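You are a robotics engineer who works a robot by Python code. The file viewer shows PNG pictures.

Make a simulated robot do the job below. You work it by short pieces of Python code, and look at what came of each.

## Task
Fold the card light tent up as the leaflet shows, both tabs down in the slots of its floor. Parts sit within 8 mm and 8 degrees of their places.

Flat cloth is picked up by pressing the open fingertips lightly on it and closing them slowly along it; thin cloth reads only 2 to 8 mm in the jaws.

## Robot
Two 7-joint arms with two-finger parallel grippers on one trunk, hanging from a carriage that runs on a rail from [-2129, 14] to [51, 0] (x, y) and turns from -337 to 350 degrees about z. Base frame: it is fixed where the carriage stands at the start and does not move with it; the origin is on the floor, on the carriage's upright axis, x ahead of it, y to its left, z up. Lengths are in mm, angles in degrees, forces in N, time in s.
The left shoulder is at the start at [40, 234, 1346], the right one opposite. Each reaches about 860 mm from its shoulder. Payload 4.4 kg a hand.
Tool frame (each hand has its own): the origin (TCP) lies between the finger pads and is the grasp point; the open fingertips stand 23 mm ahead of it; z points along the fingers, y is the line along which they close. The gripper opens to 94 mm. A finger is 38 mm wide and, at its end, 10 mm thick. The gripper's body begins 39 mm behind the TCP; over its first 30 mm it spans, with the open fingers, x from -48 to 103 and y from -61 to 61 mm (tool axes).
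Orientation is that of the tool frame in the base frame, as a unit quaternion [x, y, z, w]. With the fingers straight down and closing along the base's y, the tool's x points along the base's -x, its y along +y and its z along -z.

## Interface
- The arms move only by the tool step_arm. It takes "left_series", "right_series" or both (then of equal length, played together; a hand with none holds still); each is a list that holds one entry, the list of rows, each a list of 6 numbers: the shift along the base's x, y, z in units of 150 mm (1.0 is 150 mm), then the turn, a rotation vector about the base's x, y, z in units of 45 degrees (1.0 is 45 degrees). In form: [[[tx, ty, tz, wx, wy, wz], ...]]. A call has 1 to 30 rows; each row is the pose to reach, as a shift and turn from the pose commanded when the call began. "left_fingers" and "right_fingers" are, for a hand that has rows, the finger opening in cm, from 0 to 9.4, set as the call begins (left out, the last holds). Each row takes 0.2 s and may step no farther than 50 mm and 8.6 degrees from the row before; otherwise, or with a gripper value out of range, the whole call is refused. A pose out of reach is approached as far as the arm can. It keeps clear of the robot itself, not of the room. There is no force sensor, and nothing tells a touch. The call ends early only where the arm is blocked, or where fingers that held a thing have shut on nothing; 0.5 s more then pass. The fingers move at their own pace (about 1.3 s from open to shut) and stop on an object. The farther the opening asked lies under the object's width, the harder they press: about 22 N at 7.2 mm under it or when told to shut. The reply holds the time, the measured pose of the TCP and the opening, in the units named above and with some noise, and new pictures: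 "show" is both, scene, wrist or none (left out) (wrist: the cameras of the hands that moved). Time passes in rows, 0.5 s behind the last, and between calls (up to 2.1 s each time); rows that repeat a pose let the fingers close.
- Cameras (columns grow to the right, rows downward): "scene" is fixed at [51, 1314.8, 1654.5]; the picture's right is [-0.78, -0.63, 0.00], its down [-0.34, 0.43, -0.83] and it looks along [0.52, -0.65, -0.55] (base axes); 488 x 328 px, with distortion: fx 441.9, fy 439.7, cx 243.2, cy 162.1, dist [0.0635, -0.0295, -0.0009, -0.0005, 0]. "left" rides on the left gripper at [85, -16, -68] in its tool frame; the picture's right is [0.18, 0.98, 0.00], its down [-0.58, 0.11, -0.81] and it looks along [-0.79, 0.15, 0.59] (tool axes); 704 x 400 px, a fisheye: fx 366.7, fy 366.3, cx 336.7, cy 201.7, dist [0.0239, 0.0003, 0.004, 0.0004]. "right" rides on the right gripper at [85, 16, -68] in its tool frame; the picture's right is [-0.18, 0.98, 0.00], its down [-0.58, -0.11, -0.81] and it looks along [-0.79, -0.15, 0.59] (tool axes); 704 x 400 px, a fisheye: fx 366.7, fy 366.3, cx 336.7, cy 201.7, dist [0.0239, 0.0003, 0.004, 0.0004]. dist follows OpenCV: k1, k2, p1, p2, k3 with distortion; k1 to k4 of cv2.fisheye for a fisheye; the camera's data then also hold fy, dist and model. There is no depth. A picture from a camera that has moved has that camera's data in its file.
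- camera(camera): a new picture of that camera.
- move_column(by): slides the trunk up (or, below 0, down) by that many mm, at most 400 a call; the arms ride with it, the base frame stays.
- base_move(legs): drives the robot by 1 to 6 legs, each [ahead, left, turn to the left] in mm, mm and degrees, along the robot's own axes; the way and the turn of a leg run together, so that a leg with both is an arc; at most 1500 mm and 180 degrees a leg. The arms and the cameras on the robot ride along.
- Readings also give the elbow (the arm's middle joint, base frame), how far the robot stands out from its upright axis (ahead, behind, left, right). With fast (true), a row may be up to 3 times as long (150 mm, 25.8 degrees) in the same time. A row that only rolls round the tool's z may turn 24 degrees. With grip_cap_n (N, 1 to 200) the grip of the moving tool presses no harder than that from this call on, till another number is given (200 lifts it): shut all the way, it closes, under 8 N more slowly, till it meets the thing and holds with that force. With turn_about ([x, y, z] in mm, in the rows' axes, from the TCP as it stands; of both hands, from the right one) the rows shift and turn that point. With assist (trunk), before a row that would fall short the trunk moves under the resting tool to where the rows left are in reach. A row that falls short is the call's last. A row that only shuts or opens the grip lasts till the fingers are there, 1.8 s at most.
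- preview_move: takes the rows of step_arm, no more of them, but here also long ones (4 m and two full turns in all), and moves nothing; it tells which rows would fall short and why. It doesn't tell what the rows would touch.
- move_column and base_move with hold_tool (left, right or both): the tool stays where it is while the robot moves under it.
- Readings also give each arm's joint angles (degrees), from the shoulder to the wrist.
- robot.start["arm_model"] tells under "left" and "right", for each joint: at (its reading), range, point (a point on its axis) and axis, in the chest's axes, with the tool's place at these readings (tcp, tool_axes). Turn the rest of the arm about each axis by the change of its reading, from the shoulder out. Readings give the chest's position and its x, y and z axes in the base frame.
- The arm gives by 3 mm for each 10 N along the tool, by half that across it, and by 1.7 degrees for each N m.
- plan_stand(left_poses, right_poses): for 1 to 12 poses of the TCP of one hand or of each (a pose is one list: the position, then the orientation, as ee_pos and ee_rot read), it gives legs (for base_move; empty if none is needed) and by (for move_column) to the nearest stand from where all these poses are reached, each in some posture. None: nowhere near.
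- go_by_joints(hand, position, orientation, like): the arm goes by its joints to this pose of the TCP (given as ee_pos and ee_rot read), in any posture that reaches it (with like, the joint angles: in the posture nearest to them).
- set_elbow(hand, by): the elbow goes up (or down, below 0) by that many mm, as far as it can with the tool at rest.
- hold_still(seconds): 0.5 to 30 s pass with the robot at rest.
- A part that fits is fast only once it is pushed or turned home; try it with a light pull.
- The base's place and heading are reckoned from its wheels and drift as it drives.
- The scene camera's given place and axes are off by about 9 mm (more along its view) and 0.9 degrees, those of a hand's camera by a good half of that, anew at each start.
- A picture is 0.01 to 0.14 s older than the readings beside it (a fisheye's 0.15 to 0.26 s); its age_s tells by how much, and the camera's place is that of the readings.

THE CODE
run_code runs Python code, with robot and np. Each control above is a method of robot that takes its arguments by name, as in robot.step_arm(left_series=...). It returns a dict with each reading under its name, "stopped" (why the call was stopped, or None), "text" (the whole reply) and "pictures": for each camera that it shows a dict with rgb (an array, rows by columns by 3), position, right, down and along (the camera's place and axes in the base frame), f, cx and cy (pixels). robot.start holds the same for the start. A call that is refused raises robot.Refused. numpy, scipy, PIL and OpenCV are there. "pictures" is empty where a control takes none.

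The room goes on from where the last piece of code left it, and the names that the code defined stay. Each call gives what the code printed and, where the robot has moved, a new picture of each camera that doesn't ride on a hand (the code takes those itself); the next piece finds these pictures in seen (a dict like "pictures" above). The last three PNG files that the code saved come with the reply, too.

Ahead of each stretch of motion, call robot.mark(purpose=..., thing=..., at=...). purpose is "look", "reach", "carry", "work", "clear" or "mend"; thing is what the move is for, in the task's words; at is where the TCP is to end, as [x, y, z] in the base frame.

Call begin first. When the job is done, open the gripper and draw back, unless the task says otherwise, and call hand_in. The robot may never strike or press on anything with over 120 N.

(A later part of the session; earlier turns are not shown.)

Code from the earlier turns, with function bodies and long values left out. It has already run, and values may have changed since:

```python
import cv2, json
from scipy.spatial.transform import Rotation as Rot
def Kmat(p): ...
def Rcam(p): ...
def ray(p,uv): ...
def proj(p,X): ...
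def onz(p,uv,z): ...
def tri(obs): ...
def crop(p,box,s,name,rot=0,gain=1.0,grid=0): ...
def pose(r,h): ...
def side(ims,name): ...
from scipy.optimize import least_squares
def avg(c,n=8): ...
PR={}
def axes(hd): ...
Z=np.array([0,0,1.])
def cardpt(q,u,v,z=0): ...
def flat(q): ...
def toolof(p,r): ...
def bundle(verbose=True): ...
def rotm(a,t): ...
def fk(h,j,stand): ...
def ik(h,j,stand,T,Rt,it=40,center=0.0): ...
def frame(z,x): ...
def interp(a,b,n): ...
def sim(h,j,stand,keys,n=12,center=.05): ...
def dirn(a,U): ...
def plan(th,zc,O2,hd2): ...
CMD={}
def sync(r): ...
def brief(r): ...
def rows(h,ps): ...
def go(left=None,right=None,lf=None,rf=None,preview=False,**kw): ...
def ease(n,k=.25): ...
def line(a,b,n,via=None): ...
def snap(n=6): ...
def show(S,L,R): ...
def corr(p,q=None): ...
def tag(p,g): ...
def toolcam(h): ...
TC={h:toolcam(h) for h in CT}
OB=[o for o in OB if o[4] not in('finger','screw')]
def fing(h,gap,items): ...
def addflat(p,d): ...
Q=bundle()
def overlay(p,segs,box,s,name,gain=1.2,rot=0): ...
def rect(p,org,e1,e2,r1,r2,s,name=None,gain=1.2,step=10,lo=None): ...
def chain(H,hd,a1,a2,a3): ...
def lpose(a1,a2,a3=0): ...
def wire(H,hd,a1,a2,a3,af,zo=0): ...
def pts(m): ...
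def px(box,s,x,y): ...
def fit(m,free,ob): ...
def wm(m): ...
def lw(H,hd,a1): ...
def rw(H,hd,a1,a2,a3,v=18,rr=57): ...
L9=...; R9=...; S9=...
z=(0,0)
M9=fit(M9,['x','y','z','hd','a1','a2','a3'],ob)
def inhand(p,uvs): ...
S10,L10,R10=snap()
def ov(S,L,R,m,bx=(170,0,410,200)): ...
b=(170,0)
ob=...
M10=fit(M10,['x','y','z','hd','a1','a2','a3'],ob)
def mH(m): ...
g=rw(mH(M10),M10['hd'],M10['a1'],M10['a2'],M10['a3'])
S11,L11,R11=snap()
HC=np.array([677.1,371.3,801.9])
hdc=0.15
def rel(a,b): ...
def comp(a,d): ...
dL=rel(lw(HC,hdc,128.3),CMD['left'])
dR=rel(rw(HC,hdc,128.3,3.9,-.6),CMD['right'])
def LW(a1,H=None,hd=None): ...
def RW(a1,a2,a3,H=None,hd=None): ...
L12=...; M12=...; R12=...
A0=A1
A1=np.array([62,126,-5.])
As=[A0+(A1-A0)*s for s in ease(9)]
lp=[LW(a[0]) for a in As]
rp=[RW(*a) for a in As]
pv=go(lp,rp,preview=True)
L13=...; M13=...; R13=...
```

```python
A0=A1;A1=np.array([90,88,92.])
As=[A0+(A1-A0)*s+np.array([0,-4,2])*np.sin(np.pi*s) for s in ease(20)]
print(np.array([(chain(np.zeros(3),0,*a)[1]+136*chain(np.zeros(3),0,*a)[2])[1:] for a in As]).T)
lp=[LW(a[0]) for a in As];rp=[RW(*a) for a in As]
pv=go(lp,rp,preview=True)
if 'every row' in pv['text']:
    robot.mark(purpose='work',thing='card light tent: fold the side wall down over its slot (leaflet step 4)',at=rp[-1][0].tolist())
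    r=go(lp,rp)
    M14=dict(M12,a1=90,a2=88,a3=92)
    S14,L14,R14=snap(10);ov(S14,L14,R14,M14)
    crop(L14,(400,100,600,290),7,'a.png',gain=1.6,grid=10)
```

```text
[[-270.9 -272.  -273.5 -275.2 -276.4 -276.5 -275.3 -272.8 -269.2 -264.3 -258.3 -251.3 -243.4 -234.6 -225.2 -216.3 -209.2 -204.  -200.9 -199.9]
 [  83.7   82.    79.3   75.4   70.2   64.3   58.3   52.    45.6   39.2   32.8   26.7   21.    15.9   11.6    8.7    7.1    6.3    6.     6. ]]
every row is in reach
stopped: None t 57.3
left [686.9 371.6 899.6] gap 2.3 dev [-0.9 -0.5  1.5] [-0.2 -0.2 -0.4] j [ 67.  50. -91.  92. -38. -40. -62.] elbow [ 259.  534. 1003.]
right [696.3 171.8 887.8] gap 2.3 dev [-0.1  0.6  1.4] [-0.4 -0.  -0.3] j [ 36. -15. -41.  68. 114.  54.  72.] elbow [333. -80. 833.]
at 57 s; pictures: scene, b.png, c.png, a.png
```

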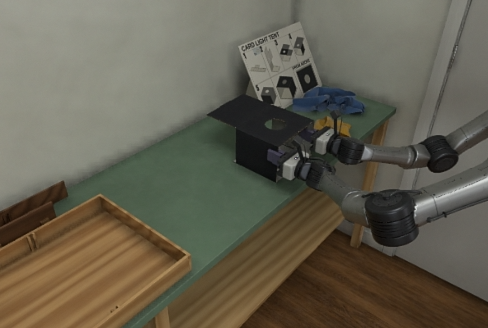

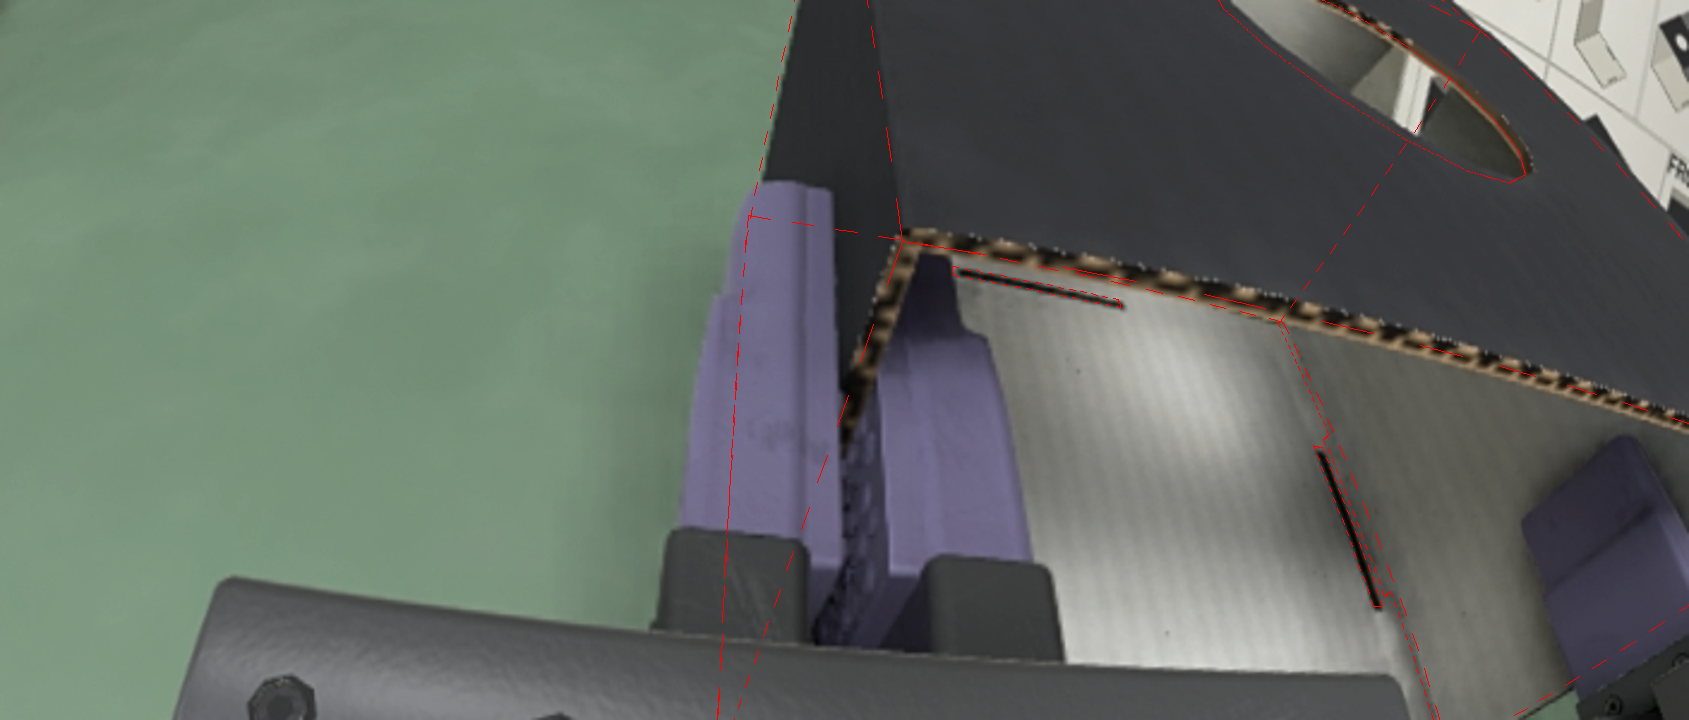

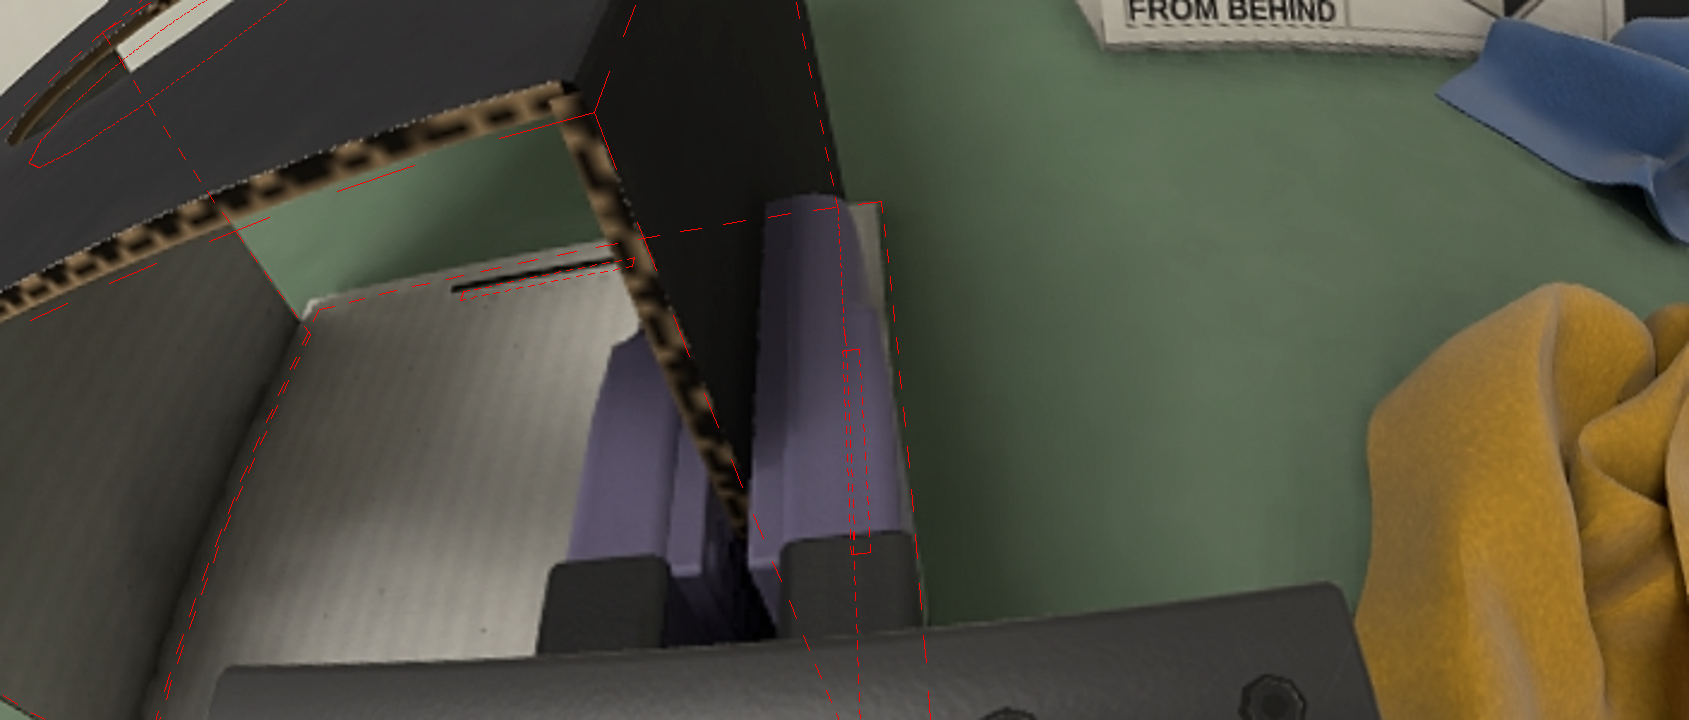

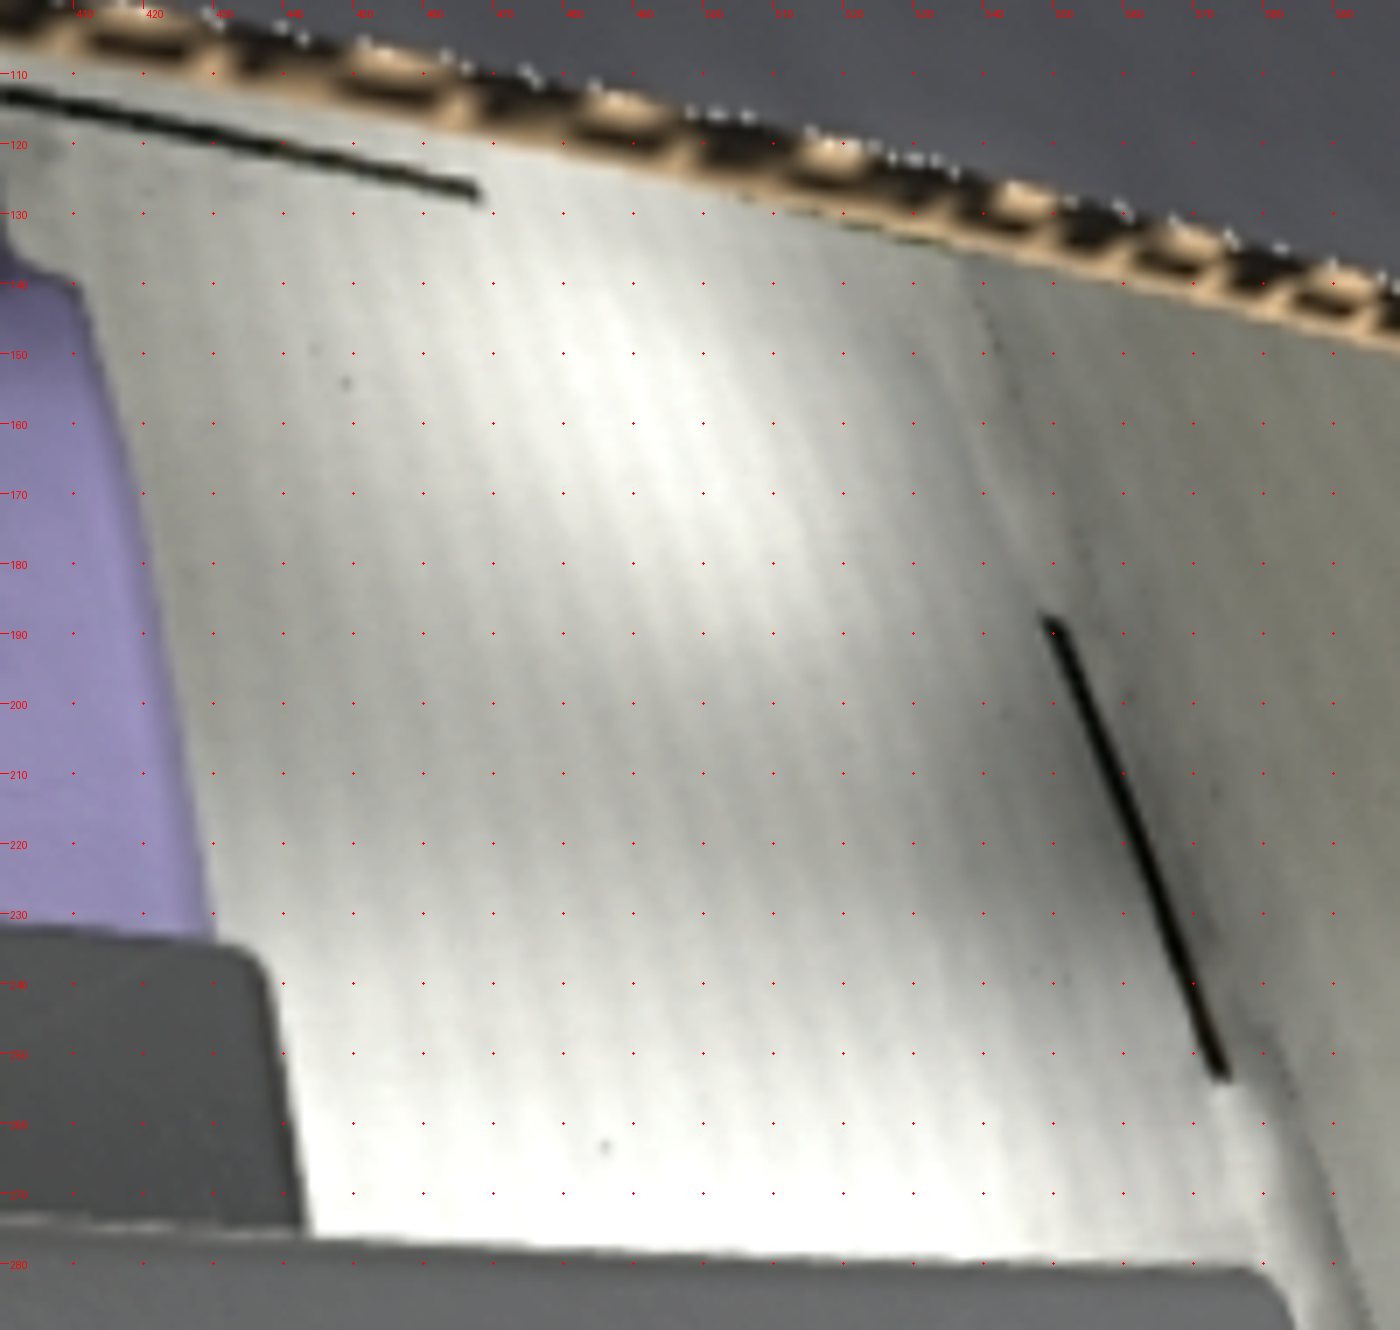

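```python
_pts=pts
def pts(m):
    P_=_pts(m);U,V=axes(m['hd']);n2=dirn(m['a1']+m['a2']+m['a3']-90,U);n1=dirn(m['a1']-90,U);nr=dirn(m['a1']+m['a2']-90,U)
    for k in('h3b','eb','ef','h3f','tE1','tE2'): P_[k+'_o']=P_[k]+1.5*n2;P_[k+'_i']=P_[k]-1.5*n2
    for k in('h1b','h2b','h1f','h2f'): P_[k+'_o']=P_[k]+1.5*n1;P_[k+'_i']=P_[k]-1.5*n1
    af=np.radians(m['af']);nf=nr*np.cos(af)+V*np.sin(af)
    for k in('fa0','fb0','fa','fb','tB1','tB2'): P_[k+'_o']=P_[k]+1.5*nf;P_[k+'_i']=P_[k]-1.5*nf
    return P_
def tabs(m):
    P_=pts(m);U,V=axes(m['hd']);B=np.array([U,V,Z])
    print('tab E - slot',B@(P_['tE1']+P_['tE2']-P_['sE1']-P_['sE2'])/2,'tab B - slot',B@(P_['tB1']+P_['tB2']-P_['sB1']-P_['sB2'])/2)
q=lambda x,y:px((0,0),2.4,x,y)
obR=[(R14,'h3f',q(565,96)),(R14,('h3f','ef'),q(697,425)),(R14,('h2f','h3f'),q(3,304)),(R14,('h2f','h3f'),q(300,172)),(R14,'fbk',q(882,202)),(R14,('fbk','ff'),q(929,620)),(R14,'sB1',q(451,290)),(R14,'fb1',q(311,299)),(R14,('h3b_o','eb_o'),q(805,2)),(R14,('h3b_o','eb_o'),q(845,196)),(R14,('h1b_i','h2b_i'),q(236,228))]
m=fit(M14,['x','y','z','hd','a1','a2','a3'],obR);tabs(m)
b=(400,100)
obL=[(L14,'h2f',q(909,239)),(L14,('h2f','h3f'),px(b,7,1395,315)),(L14,('h2f','h3f'),px(b,7,700,150)),(L14,'sB2',px(b,7,480,193)),(L14,'sE2',px(b,7,1050,619)),(L14,'sE1',px(b,7,1221,1081)),(L14,('eb_i','ef_i'),px(b,7,1020,380)),(L14,('eb_i','ef_i'),px(b,7,1360,1290)),(L14,('h1b_o','h2b_o'),q(763,178)),(L14,('h1b_o','h2b_o'),q(800,2))]
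m=fit(M14,['x','y','z','hd','a1','a2','a3'],obL);tabs(m)
m=fit(M14,['x','y','z','hd','a1','a2','a3'],obL+obR);tabs(m)
```

```text
x=673.3±0.4, y=371.0±0.2, z=808.6±0.4, hd=-0.4±0.1, a1=90.2±0.1, a2=88.4±0.2, a3=91.9±0.2 | res [-0.5, -1.3, 0.1, 0.0, -0.4, 0.0, -1.6, 0.0, 1.8, -3.4, -1.8, 0.0, 1.6, -0.1, -0.0, 1.9, 0.9, 0.0, -0.7, 0.0, 1.2, 0.0]
tab E - slot [1.4 0.2 2.3] tab B - slot [  0.2 136.  135.9]
x=679.2±0.4, y=371.2±0.5, z=800.7±0.3, hd=-0.7±0.1, a1=90.4±0.2, a2=87.1±0.3, a3=91.6±0.6 | res [-0.0, -0.0, -0.0, 0.0, 0.1, 0.0, 0.1, 0.4, 0.1, -0.3, -0.1, 0.0, -0.5, 0.0, 0.4, 0.0, 0.3, 0.0, -0.3, 0.0]
tab E - slot [-2.3  0.3  6.3] tab B - slot [ -0.2 136.  137.9]
x=675.2±0.2, y=371.7±0.2, z=803.8±0.1, hd=-0.3±0.1, a1=90.1±0.1, a2=87.3±0.1, a3=92.6±0.2 | res [0.5, -0.7, 1.3, 0.0, 1.2, 0.0, 0.7, -0.1, 2.0, -0.4, 2.8, 1.0, -0.8, 0.0, 0.7, 0.0, 2.5, 0.0, 2.6, 0.0, -1.2, -2.8, 1.1, 0.0, -3.9, 0.0, -2.4, 0.0, 1.0, 0.1, -3.0, 0.0, 3.7, 2.7, 2.5, 4.4, -0.0, 0.0, -0.9, 0.0, 0.6, 0.0]
tab E - slot [0.7 0.2 6.3] tab B - slot [  0.4 136.  137.9]
at 57 s; pictures: none, as the robot has not moved
```

```python
PR.update(fin=(2.5,1),u0=(0,1.))
def flat(q):
    h2=q['H1'];h3=h2+q['W'];e=h3+q['H2'];D=q['D'];f=q['fin']
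    return dict(floor_back_end=(-q['FL'],q['FD']),floor_front_end=(-q['FL'],0),floor_back_h1=(q['u0'],q['FD']),h1_back=(0,D),h1_front=(0,0),h2_front=(h2,0),h2_back=(h2+f*.6,D),h3_front=(h3,0),h3_back=(h3-f*.6,D),end_front=(e,0),end_back=(e,D),flap_h2=(h2+f,D+q['HB']),flap_h3=(h3-f,D+q['HB']),slotB_a=(-q['sbu']-q['sl']/2,q['sv']),slotB_b=(-q['sbu']+q['sl']/2,q['sv']),slotE_a=(-q['su'],q['sev']+q['sl']/2),slotE_b=(-q['su'],q['sev']-q['sl']/2))
def pts(m,g=None):
    g=g or Q
    Hh=np.array([m['x'],m['y'],m['z']]);U,V=axes(m['hd']);tl=np.radians(m.get('tl',0));V,Zz=V*np.cos(tl)+Z*np.sin(tl),Z*np.cos(tl)-V*np.sin(tl)
    dn=lambda a:U*np.cos(np.radians(a))+Zz*np.sin(np.radians(a))
    a1=m['a1'];a12=a1+m['a2'];a13=a12+m['a3'];af=np.radians(m['af']);D=g['D']
    dr=dn(a12);d=dn(a13);h2=Hh+g['H1']*dn(a1);h3=h2+g['W']*dr;e=h3+g['H2']*d;nr=dn(a12-90)
    f=V*np.cos(af)-nr*np.sin(af);a=h2+D*V+g['fin']*dr;b=h3+D*V-g['fin']*dr;T=Hh+1.5*Zz;F=-dn(m.get('a0',0));HB=g['H2']
    P_=dict(h1t=T,h1f=Hh,h1b=Hh+D*V,h2f=h2,h2b=h2+D*V,h3f=h3,h3b=h3+D*V,ef=e,eb=e+D*V,fa0=a,fb0=b,fa=a+HB*f,fb=b+HB*f,ff=T+g['FL']*F,fbk=T+g['FL']*F+g['FD']*V,fb1=T+g['FD']*V+g['u0']*U,
     sB1=T+(g['sbu']-g['sl']/2)*F+g['sv']*V,sB2=T+(g['sbu']+g['sl']/2)*F+g['sv']*V,sE1=T+g['su']*F+(g['sev']-g['sl']/2)*V,sE2=T+g['su']*F+(g['sev']+g['sl']/2)*V,hole=(h2+h3+D*V)/2,
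     tE1=e+3*d+(D/2-31)*V,tE2=e+3*d+(D/2+31)*V,tB1=(a+b)/2+(HB+3)*f-31*dr,tB2=(a+b)/2+(HB+3)*f+31*dr)
    for ks,n in((('h3b','eb','ef','h3f','tE1','tE2'),dn(a13-90)),(('h1b','h2b','h1f','h2f'),dn(a1-90)),(('fa0','fb0','fa','fb','tB1','tB2'),nr*np.cos(af)+V*np.sin(af))):
        for k in ks: P_[k+'_o']=P_[k]+1.5*n;P_[k+'_i']=P_[k]-1.5*n
    return P_
def res1(pc,P_,k,uv):
    if isinstance(k,tuple):
        n=np.cross(P_[k[0]]-pc['position'],P_[k[1]]-pc['position']);return [raycam(pc,uv)@Rcam(pc)@n/np.linalg.norm(n)*pc['f']]
    return list(proj(pc,P_[k])[0]-uv)
_rc={}
def raycam(pc,uv):
    key=(pc['name'],tuple(uv))
    if key not in _rc: _rc[key]=Rcam(pc)@ray(pc,uv)[0]
    return _rc[key]
qq=lambda x,y:px((0,0),2.4,x,y)
def mk(p,l,f=qq): return [(p,k,f(*xy)) for k,xy in l]
w2e=[(('h3b_o','eb_o'),(805,2)),(('h3b_o','eb_o'),(845,196)),(('h3f','ef'),(697,425))]
w1e=[(('h1b_o','h2b_o'),(763,178)),(('h1b_o','h2b_o'),(799,2)),(('h1f','h2f'),(862,375))]
ST={
's9':(M9,mk(S9,dict(eb=(479,185),ef=(771,219),fb=(211,376),fa=(137,689),fb0=(429,407),fa0=(353,729),hole=(534,591)).items(),lambda x,y:px((190,0),6,x,y))+mk(L9,list(dict(sB2=(1151,89),sE2=(1451,125),sE1=(1590,297),fbk=(1376,1)).items())+w1e+[(('ff','h1t'),(1686,521)),(('ff','h1t'),(1230,665))])+mk(R9,[('ef',(869,478)),(('h3f','ef'),(812,260)),(('h2f','h3f'),(745,3))])),
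's10':(M10,mk(S10,dict(eb=(744,227),ef=(1011,298),fb=(455,388),fa=(315,683),fb0=(639,450),fa0=(490,761),hole=(689,649)).items(),lambda x,y:px((170,0),6,x,y))+mk(L10,list(dict(sB2=(1150,87),sE2=(1451,122),sE1=(1591,294)).items())+w1e)+mk(R10,[('ef',(826,488)),(('h3f','ef'),(764,260)),(('h2f','h3f'),(695,3))])),
's12':(M12,mk(R12,[('fbk',(245,43)),('sE2',(112,126)),(('fbk','ff'),(3,342)),('h3f',(568,99)),(('h2f','h3f'),(527,3))]+w2e)+mk(L12,[('h2f',(910,240)),(('h2f','h3f'),(1686,574)),(('h2f','h3f'),(1300,385)),('fbk',(1186,423)),('sB2',(1062,378)),('sE2',(1208,540)),(('fbk','ff'),(1259,668))]+w1e)),
's13':(M13,mk(R13,[('fbk',(523,99)),('sE2',(436,192)),('sE1',(342,398)),(('fbk','ff'),(310,660)),(('ff','h1t'),(100,549)),('h3f',(572,98)),(('h2f','h3f'),(541,3))]+w2e)+mk(L13,[('h2f',(908,240)),(('h2f','h3f'),(1310,668)),('sB2',(1023,411)),('sE2',(1143,579))]+w1e)),
's14':(M14,obL+obR)}
for p,g_ in((L9,'L9'),(R9,'R9'),(L10,'L10'),(R10,'R10'),(L12,'L12'),(R12,'R12'),(L13,'L13'),(R13,'R13'),(L14,'L14'),(R14,'R14')): tag(p,g_)
for k in PR:
    if k[0] in 'LR' and k[-2]=='_': PR[k]=(0,.8 if k[-1] in '012' else .15)
SK=dict(x=20,y=20,z=1,hd=3,a1=5,a2=5,a3=5,tl=.3,a0=.3)
for s,(m,_) in ST.items():
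    for k,sd in SK.items(): PR[f'{s}.{k}']=(801.7 if k=='z' else m.get(k,0),sd)
from scipy.sparse import lil_matrix
def bundle2():
    ks=list(PR); x0=np.array([PR[k][0] for k in ks],float); sd=np.array([PR[k][1] for k in ks],float);names=[]
    def f(x):
        q=dict(zip(ks,x)); cache={}; r=[];names.clear()
        def cc(p):
            if id(p) not in cache: cache[id(p)]=corr(p,q)
            return cache[id(p)]
        for p,uv,g,s,n in OB: r+=list((proj(cc(p),g(q))[0]-uv)/s);names.extend([n]*2)
        for s,(m,ob) in ST.items():
            P_=pts(dict(m,**{k:q[f'{s}.{k}'] for k in SK}),q)
            for p,k,uv in ob: e=res1(cc(p),P_,k,uv);r+=[v/.7 for v in e];names.extend([f"{s} {p['name']} {k}"]*len(e))
            for p in {id(o[0]):o[0] for o in ob}.values():
                if p['name']=='left': kk=('h1f','h2f','h1b')
                elif p['name']=='right' and s not in('s9','s10'): kk=('h3f','ef','h3b')
                else: continue
                pc=cc(p);tc=cc(TC[p['name']]);X=[(Rcam(pc)@(P_[k]-pc['position']))@Rcam(tc)+tc['position'] for k in kk]
                n=np.cross(X[1]-X[0],X[2]-X[0]);n/=np.linalg.norm(n);r+=[n@X[0]/.4,n[0]/.01,n[2]/.01];names.extend([f"{s} {p['name']} grip"]*3)
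        return np.r_[r,(x-x0)/sd]
    s=least_squares(f,np.array([Q.get(k,PR[k][0]) for k in ks]),x_scale=sd,max_nfev=5); cov=np.linalg.inv(s.jac.T@s.jac)
    print(', '.join(f'{k}={v:.2f}±{e:.2f}' for k,v,e in zip(ks,s.x,np.sqrt(np.diag(cov))) if not(k[0] in 'LR' and k[-2]=='_') and (k[0]!='s' or '.' not in k or k.startswith('s14'))))
    print([(n,round(v,1)) for n,v in zip(names+ks,s.fun) if abs(v)>1.8],s.cost)
    return dict(zip(ks,s.x))
Qold=Q;Q=bundle2()
M14=dict(M14,**{k:Q['s14.'+k] for k in SK});tabs(M14)
```

```text
scene_t0=-0.97±3.84, scene_r0=1.02±0.13, scene_t1=2.60±3.28, scene_r1=0.07±0.15, scene_t2=1.89±3.39, scene_r2=1.08±0.12, left_t0=-1.24±0.19, left_r0=0.14±0.10, left_t1=1.47±0.51, left_r1=-0.30±0.09, left_t2=7.79±0.64, left_r2=0.26±0.07, right_t0=3.00±0.21, right_r0=0.34±0.11, right_t1=0.84±0.52, right_r1=-0.29±0.10, right_t2=4.01±0.65, right_r2=0.16±0.07, ox=683.73±0.89, oy=286.86±0.78, oz=803.45±0.83, hd=20.48±0.11, FL=212.31±0.58, FD=181.68±0.63, D=169.21±0.58, H1=135.09±0.44, W=199.00±0.50, H2=132.36±0.61, HB=132.33±0.82, sl=63.67±0.32, sv=169.66±0.57, su=199.60±0.55, sbu=99.56±0.38, sev=84.66±0.37, fx=18.39±0.16, fy=47.80±0.22, fz=22.14±0.58, scx=26.14±0.46, scz=-49.00±0.66, scy1=21.64±0.19, scy2=39.45±0.33, scx2=26.12±0.46, b0=2.25±1.24, b1=0.21±1.51, b2=0.10±0.12, fin=2.79±0.43, u0=0.34±0.50, s14.x=676.93±1.03, s14.y=369.08±0.82, s14.z=802.90±0.65, s14.hd=-0.35±0.14, s14.a1=89.35±0.26, s14.a2=88.50±0.32, s14.a3=91.40±0.31, s14.tl=0.34±0.16, s14.a0=0.56±0.18
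[('L h1_front', np.float64(-2.0)), ('L h2_back', np.float64(2.7)), ('finger', np.float64(2.2)), ("s12 right ('h3f', 'ef')", np.float64(1.9)), ("s13 right ('h3f', 'ef')", np.float64(2.7)), ('s14 right h3f', np.float64(-1.9)), ("s14 right ('h3f', 'ef')", np.float64(2.0)), ("s14 right ('h2f', 'h3f')", np.float64(-2.3)), ('s14 right fbk', np.float64(1.9)), ("s14 right ('fbk', 'ff')", np.float64(-3.0)), ('s14 right sB1', np.float64(2.3)), ('left_t2', np.float64(1.9)), ('R14_2', np.float64(-2.0)), ('R14_3', np.float64(-2.6)), ('s14.a0', np.float64(1.9))] 96.05641760304792
tab E - slot [ 0.5 -0.1  7.6] tab B - slot [  1.6 134.1 139.1]
at 57 s; pictures: none, as the robot has not moved
```

```python
A0=A1;A1=np.array([90,90.2,89.6])
rp=[RW(*(A0+(A1-A0)*s)) for s in ease(5)]
robot.mark(purpose='work',thing='card light tent: side wall tab down into its slot',at=RW(90,91,88.8)[0].tolist())
r=go(right=rp)
S15,L15,R15=snap(10)
crop(L15,(500,130,610,290),8,'a.png',gain=1.8,grid=10)
crop(R15,(0,0,480,290),3.2,'b.png',gain=1.6,grid=20)
crop(R14,(0,0,480,290),3.2,'c.png',gain=1.6,grid=20)
```

```text
stopped: None t 58.6
left [686.9 371.4 899.6] gap 2.3 dev [-0.9 -0.7  1.5] [ 0.1 -0.1 -0.3] j [ 67.  50. -91.  92. -38. -40. -62.] elbow [ 261.  534. 1004.]
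right [695.2 170.8 878.9] gap 2.3 dev [-1.2 -0.1  0.2] [-0.4 -0.1 -0.1] j [ 36. -15. -41.  68. 114.  54.  73.] elbow [331. -81. 833.]
at 59 s; pictures: scene, a.png, b.png, c.png
```

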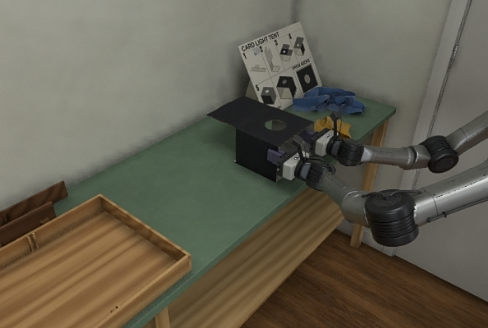

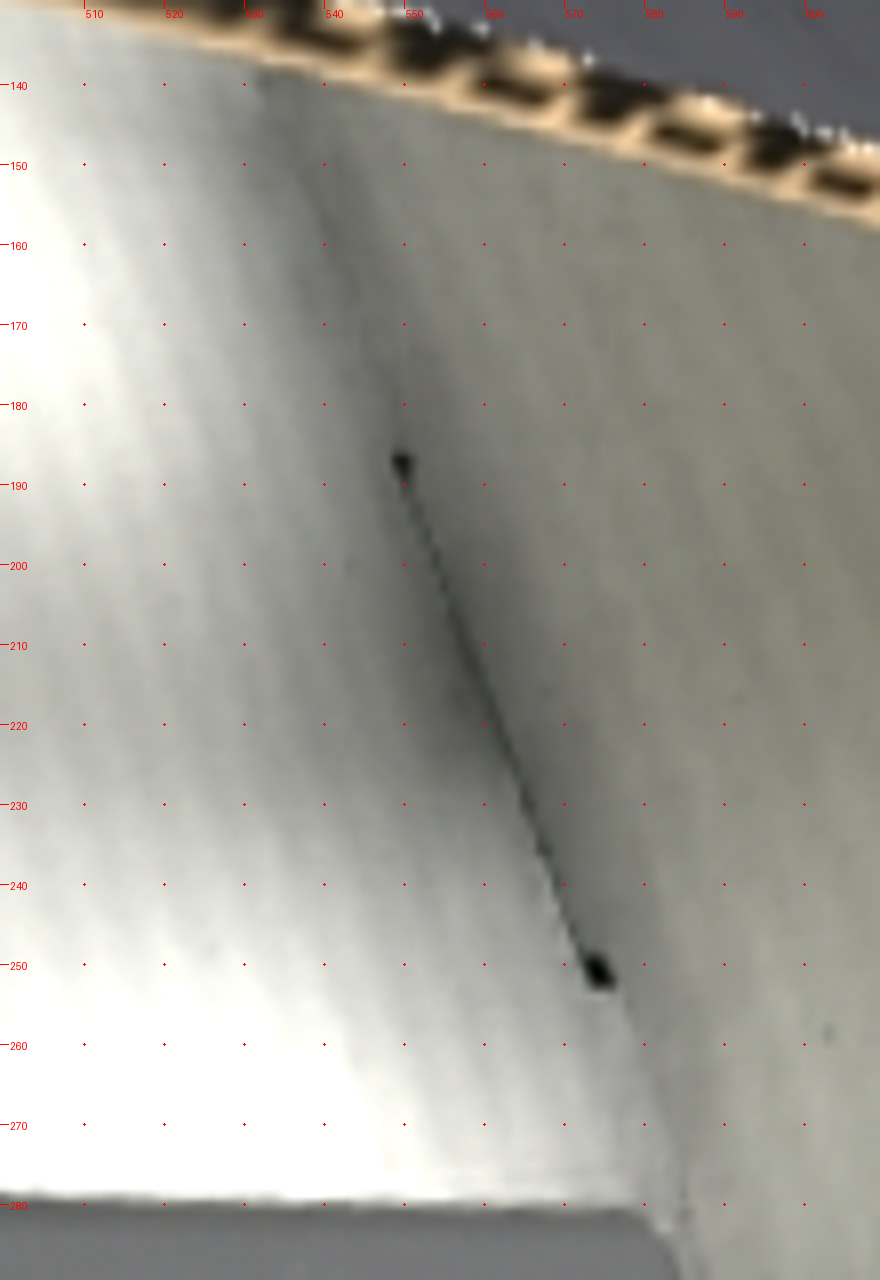

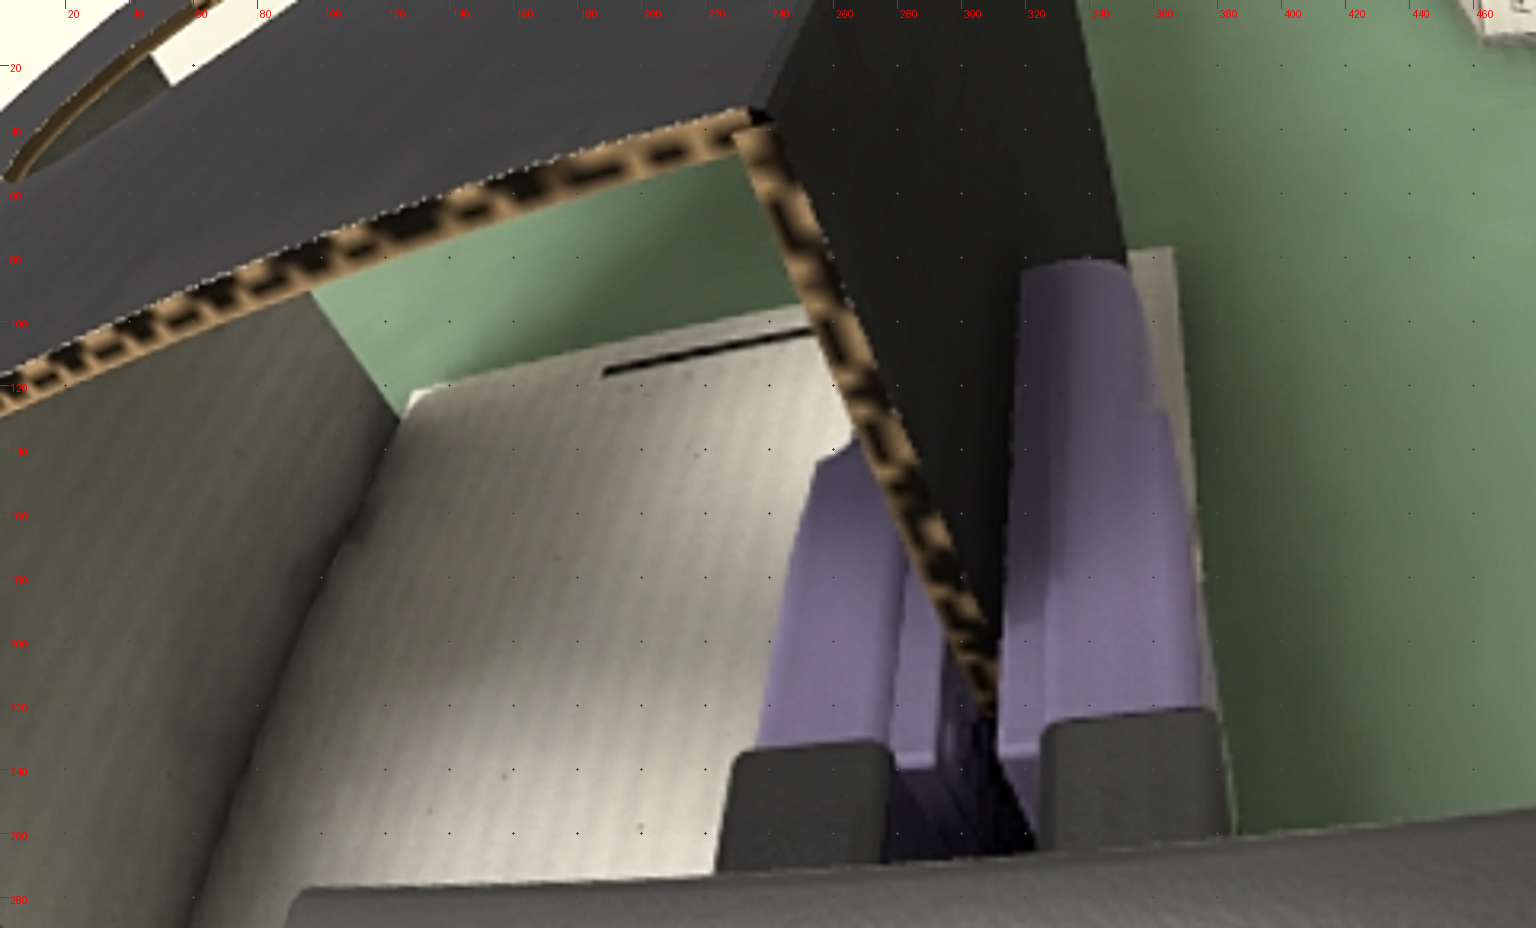

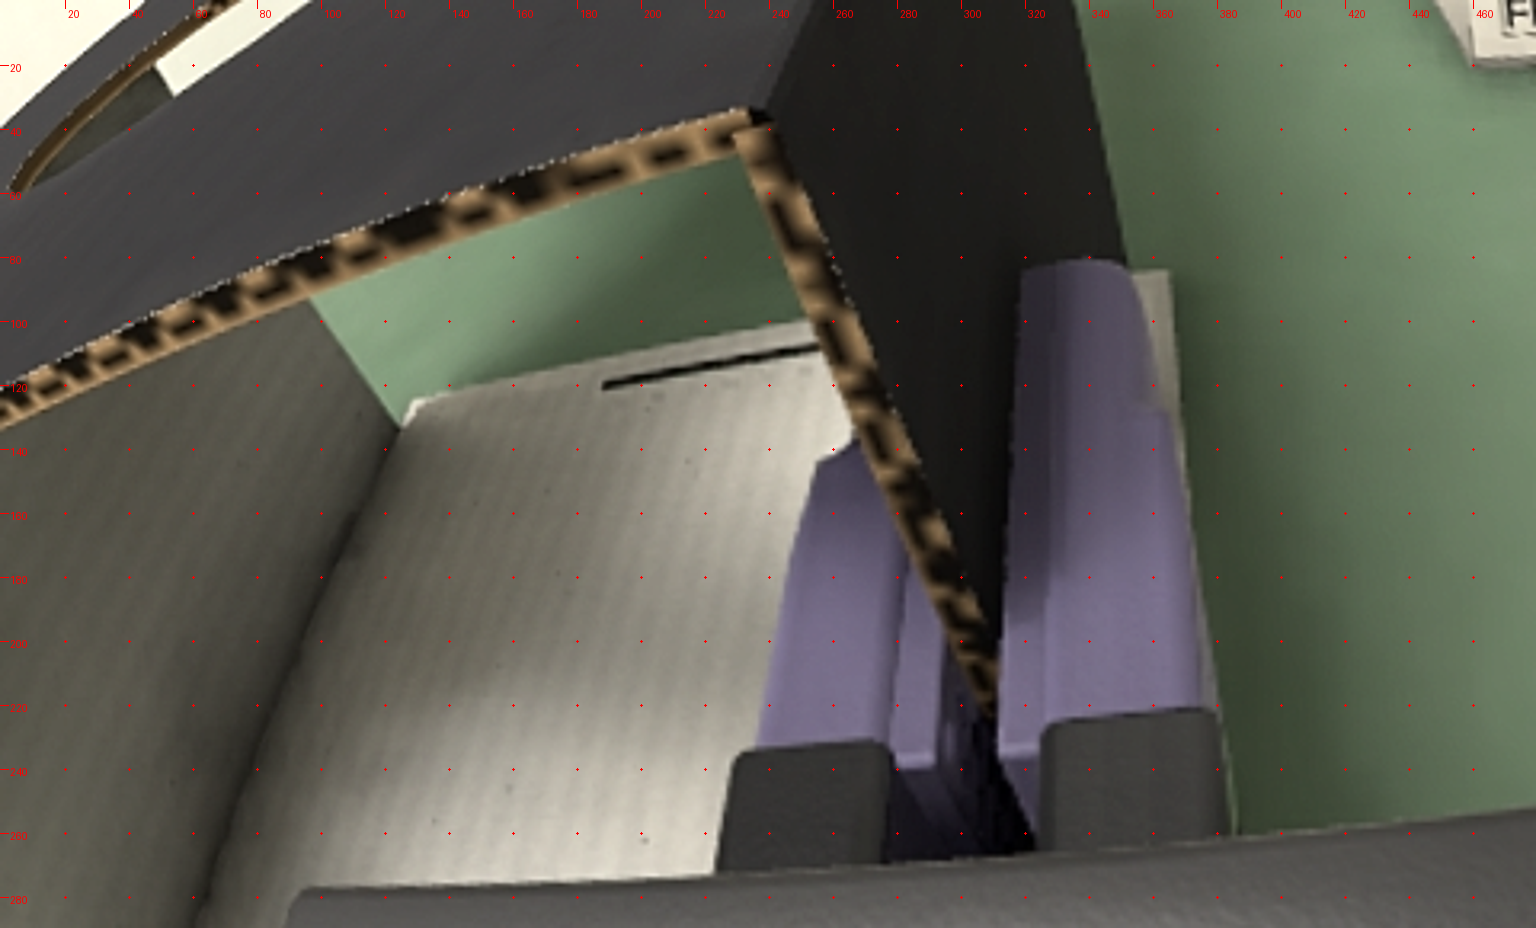

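```python
def sh(h,d,rv=None):
    t,R=CMD[h]; return t+np.array(d,float),(R if rv is None else Rot.from_rotvec(np.radians(rv)).as_matrix()@R)
r=go(left=line(CMD['left'],sh('left',[0,0,-1.2]),4),right=line(CMD['right'],sh('right',[0,0,-3.3]),4))
S16,L16,R16=snap(10)
def cmpn(ps,box,s,name,gain=1.8,grid=10):
    fs=[]
    for i,p in enumerate(ps): crop(p,box,s,f'/tmp/{i}.bmp',gain=gain,grid=grid);fs.append(f'/tmp/{i}.bmp')
    side(fs,name)
cmpn([L14,L15,L16],(520,130,605,290),7,'a.png')
cmpn([R14,R15,R16],(180,60,390,140),3,'b.png')
def track(p0,p1,box):
    a=cv2.cvtColor(p0['rgb'],cv2.COLOR_RGB2GRAY).astype(np.float32);b=cv2.cvtColor(p1['rgb'],cv2.COLOR_RGB2GRAY).astype(np.float32)
    T=a[box[1]:box[3],box[0]:box[2]];m=14;x0=max(box[0]-m,0);y0=max(box[1]-m,0);Wd=b[y0:box[3]+m,x0:box[2]+m]
    l=cv2.minMaxLoc(cv2.matchTemplate(Wd,T,cv2.TM_CCOEFF_NORMED))[3]
    w=np.float32([[1,0,x0+l[0]],[0,1,y0+l[1]]]);cc,w=cv2.findTransformECC(T,b,w,cv2.MOTION_TRANSLATION,(3,50,1e-5),None,1)
    return np.round([w[0,2]-box[0],w[1,2]-box[1]],2).tolist()
for p in(R15,R16): print(track(R14,p,(356,74,374,95)),track(R14,p,(180,112,200,128)))
for p in(L15,L16): print(track(L14,p,(455,122,475,135)))
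```

```text
stopped: None t 59.6
left [687.3 371.7 899.6] gap 2.3 dev [-0.5 -0.4  2.7] [ 0.2 -0.1 -0.3] j [ 67.  50. -91.  93. -38. -40. -63.] elbow [ 259.  536. 1002.]
right [696.3 170.5 877.4] gap 2.3 dev [-0.1 -0.4  2. ] [-0.2 -0.1 -0.2] j [ 36. -14. -42.  67. 114.  54.  74.] elbow [333. -87. 830.]
[1.4700000286102295, -7.190000057220459] [0.23999999463558197, -4.289999961853027]
[0.75, -9.779999732971191] [-1.159999966621399, -5.849999904632568]
[0.23999999463558197, -0.6200000047683716]
[-0.5199999809265137, -1.350000023841858]
at 60 s; pictures: scene, a.png, b.png
```

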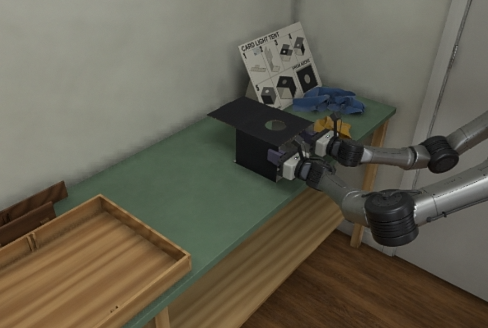

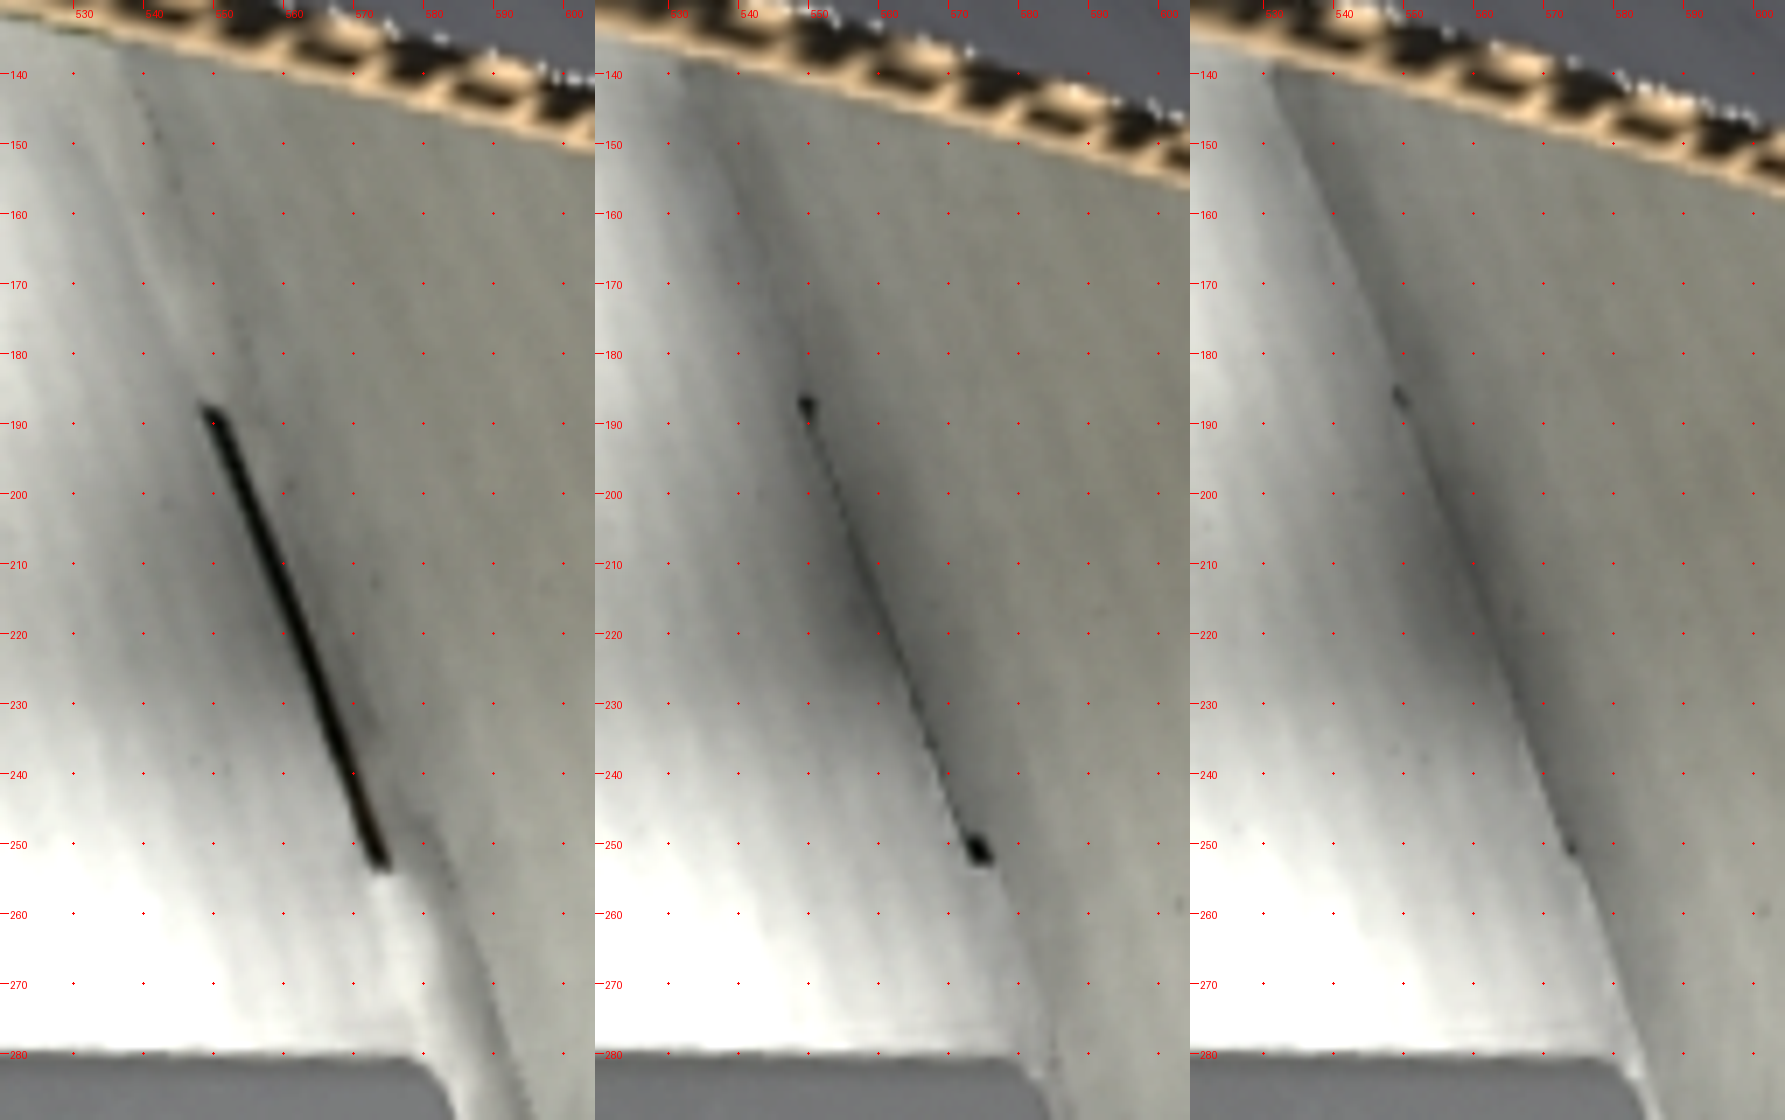

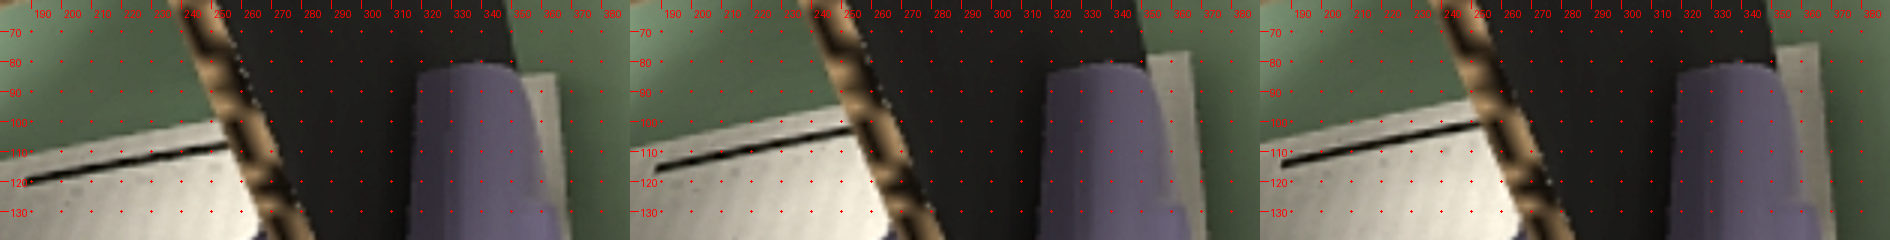

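```python
SEAT=dict(CMD)
robot.mark(purpose='work',thing='card light tent: light pull on the side wall tab',at=sh('right',[0,0,5])[0].tolist())
r=go(left=line(CMD['left'],sh('left',[0,0,1.2]),4),right=line(CMD['right'],sh('right',[0,0,5]),4))
S17,L17,R17=snap(10)
cmpn([L15,L16,L17],(520,130,605,290),7,'a.png')
cmpn([R15,R16,R17],(180,60,390,140),3,'b.png')
for p in(R15,R16,R17): print(track(R14,p,(356,74,374,95)),track(R14,p,(180,112,200,128)),track(R14,p,(595,25,630,60)))
```

```text
stopped: None t 60.6
left [686.7 371.1 900.1] gap 2.3 dev [-1.1 -1.   2. ] [-0.2 -0.1 -0.4] j [ 67.  50. -91.  92. -38. -40. -62.] elbow [ 259.  536. 1002.]
right [696.1 170.8 878.4] gap 2.3 dev [-0.3 -0.1 -2. ] [-0.4 -0.  -0.3] j [ 36. -14. -42.  68. 114.  55.  73.] elbow [334. -82. 833.]
[1.4700000286102295, -7.190000057220459] [0.23999999463558197, -4.289999961853027] [5.519999980926514, -8.819999694824219]
[0.75, -9.779999732971191] [-1.159999966621399, -5.849999904632568] [6.539999961853027, -11.979999542236328]
[0.7599999904632568, -9.6899995803833] [-1.0800000429153442, -5.900000095367432] [5.269999980926514, -11.039999961853027]
at 61 s; pictures: scene, a.png, b.png
```

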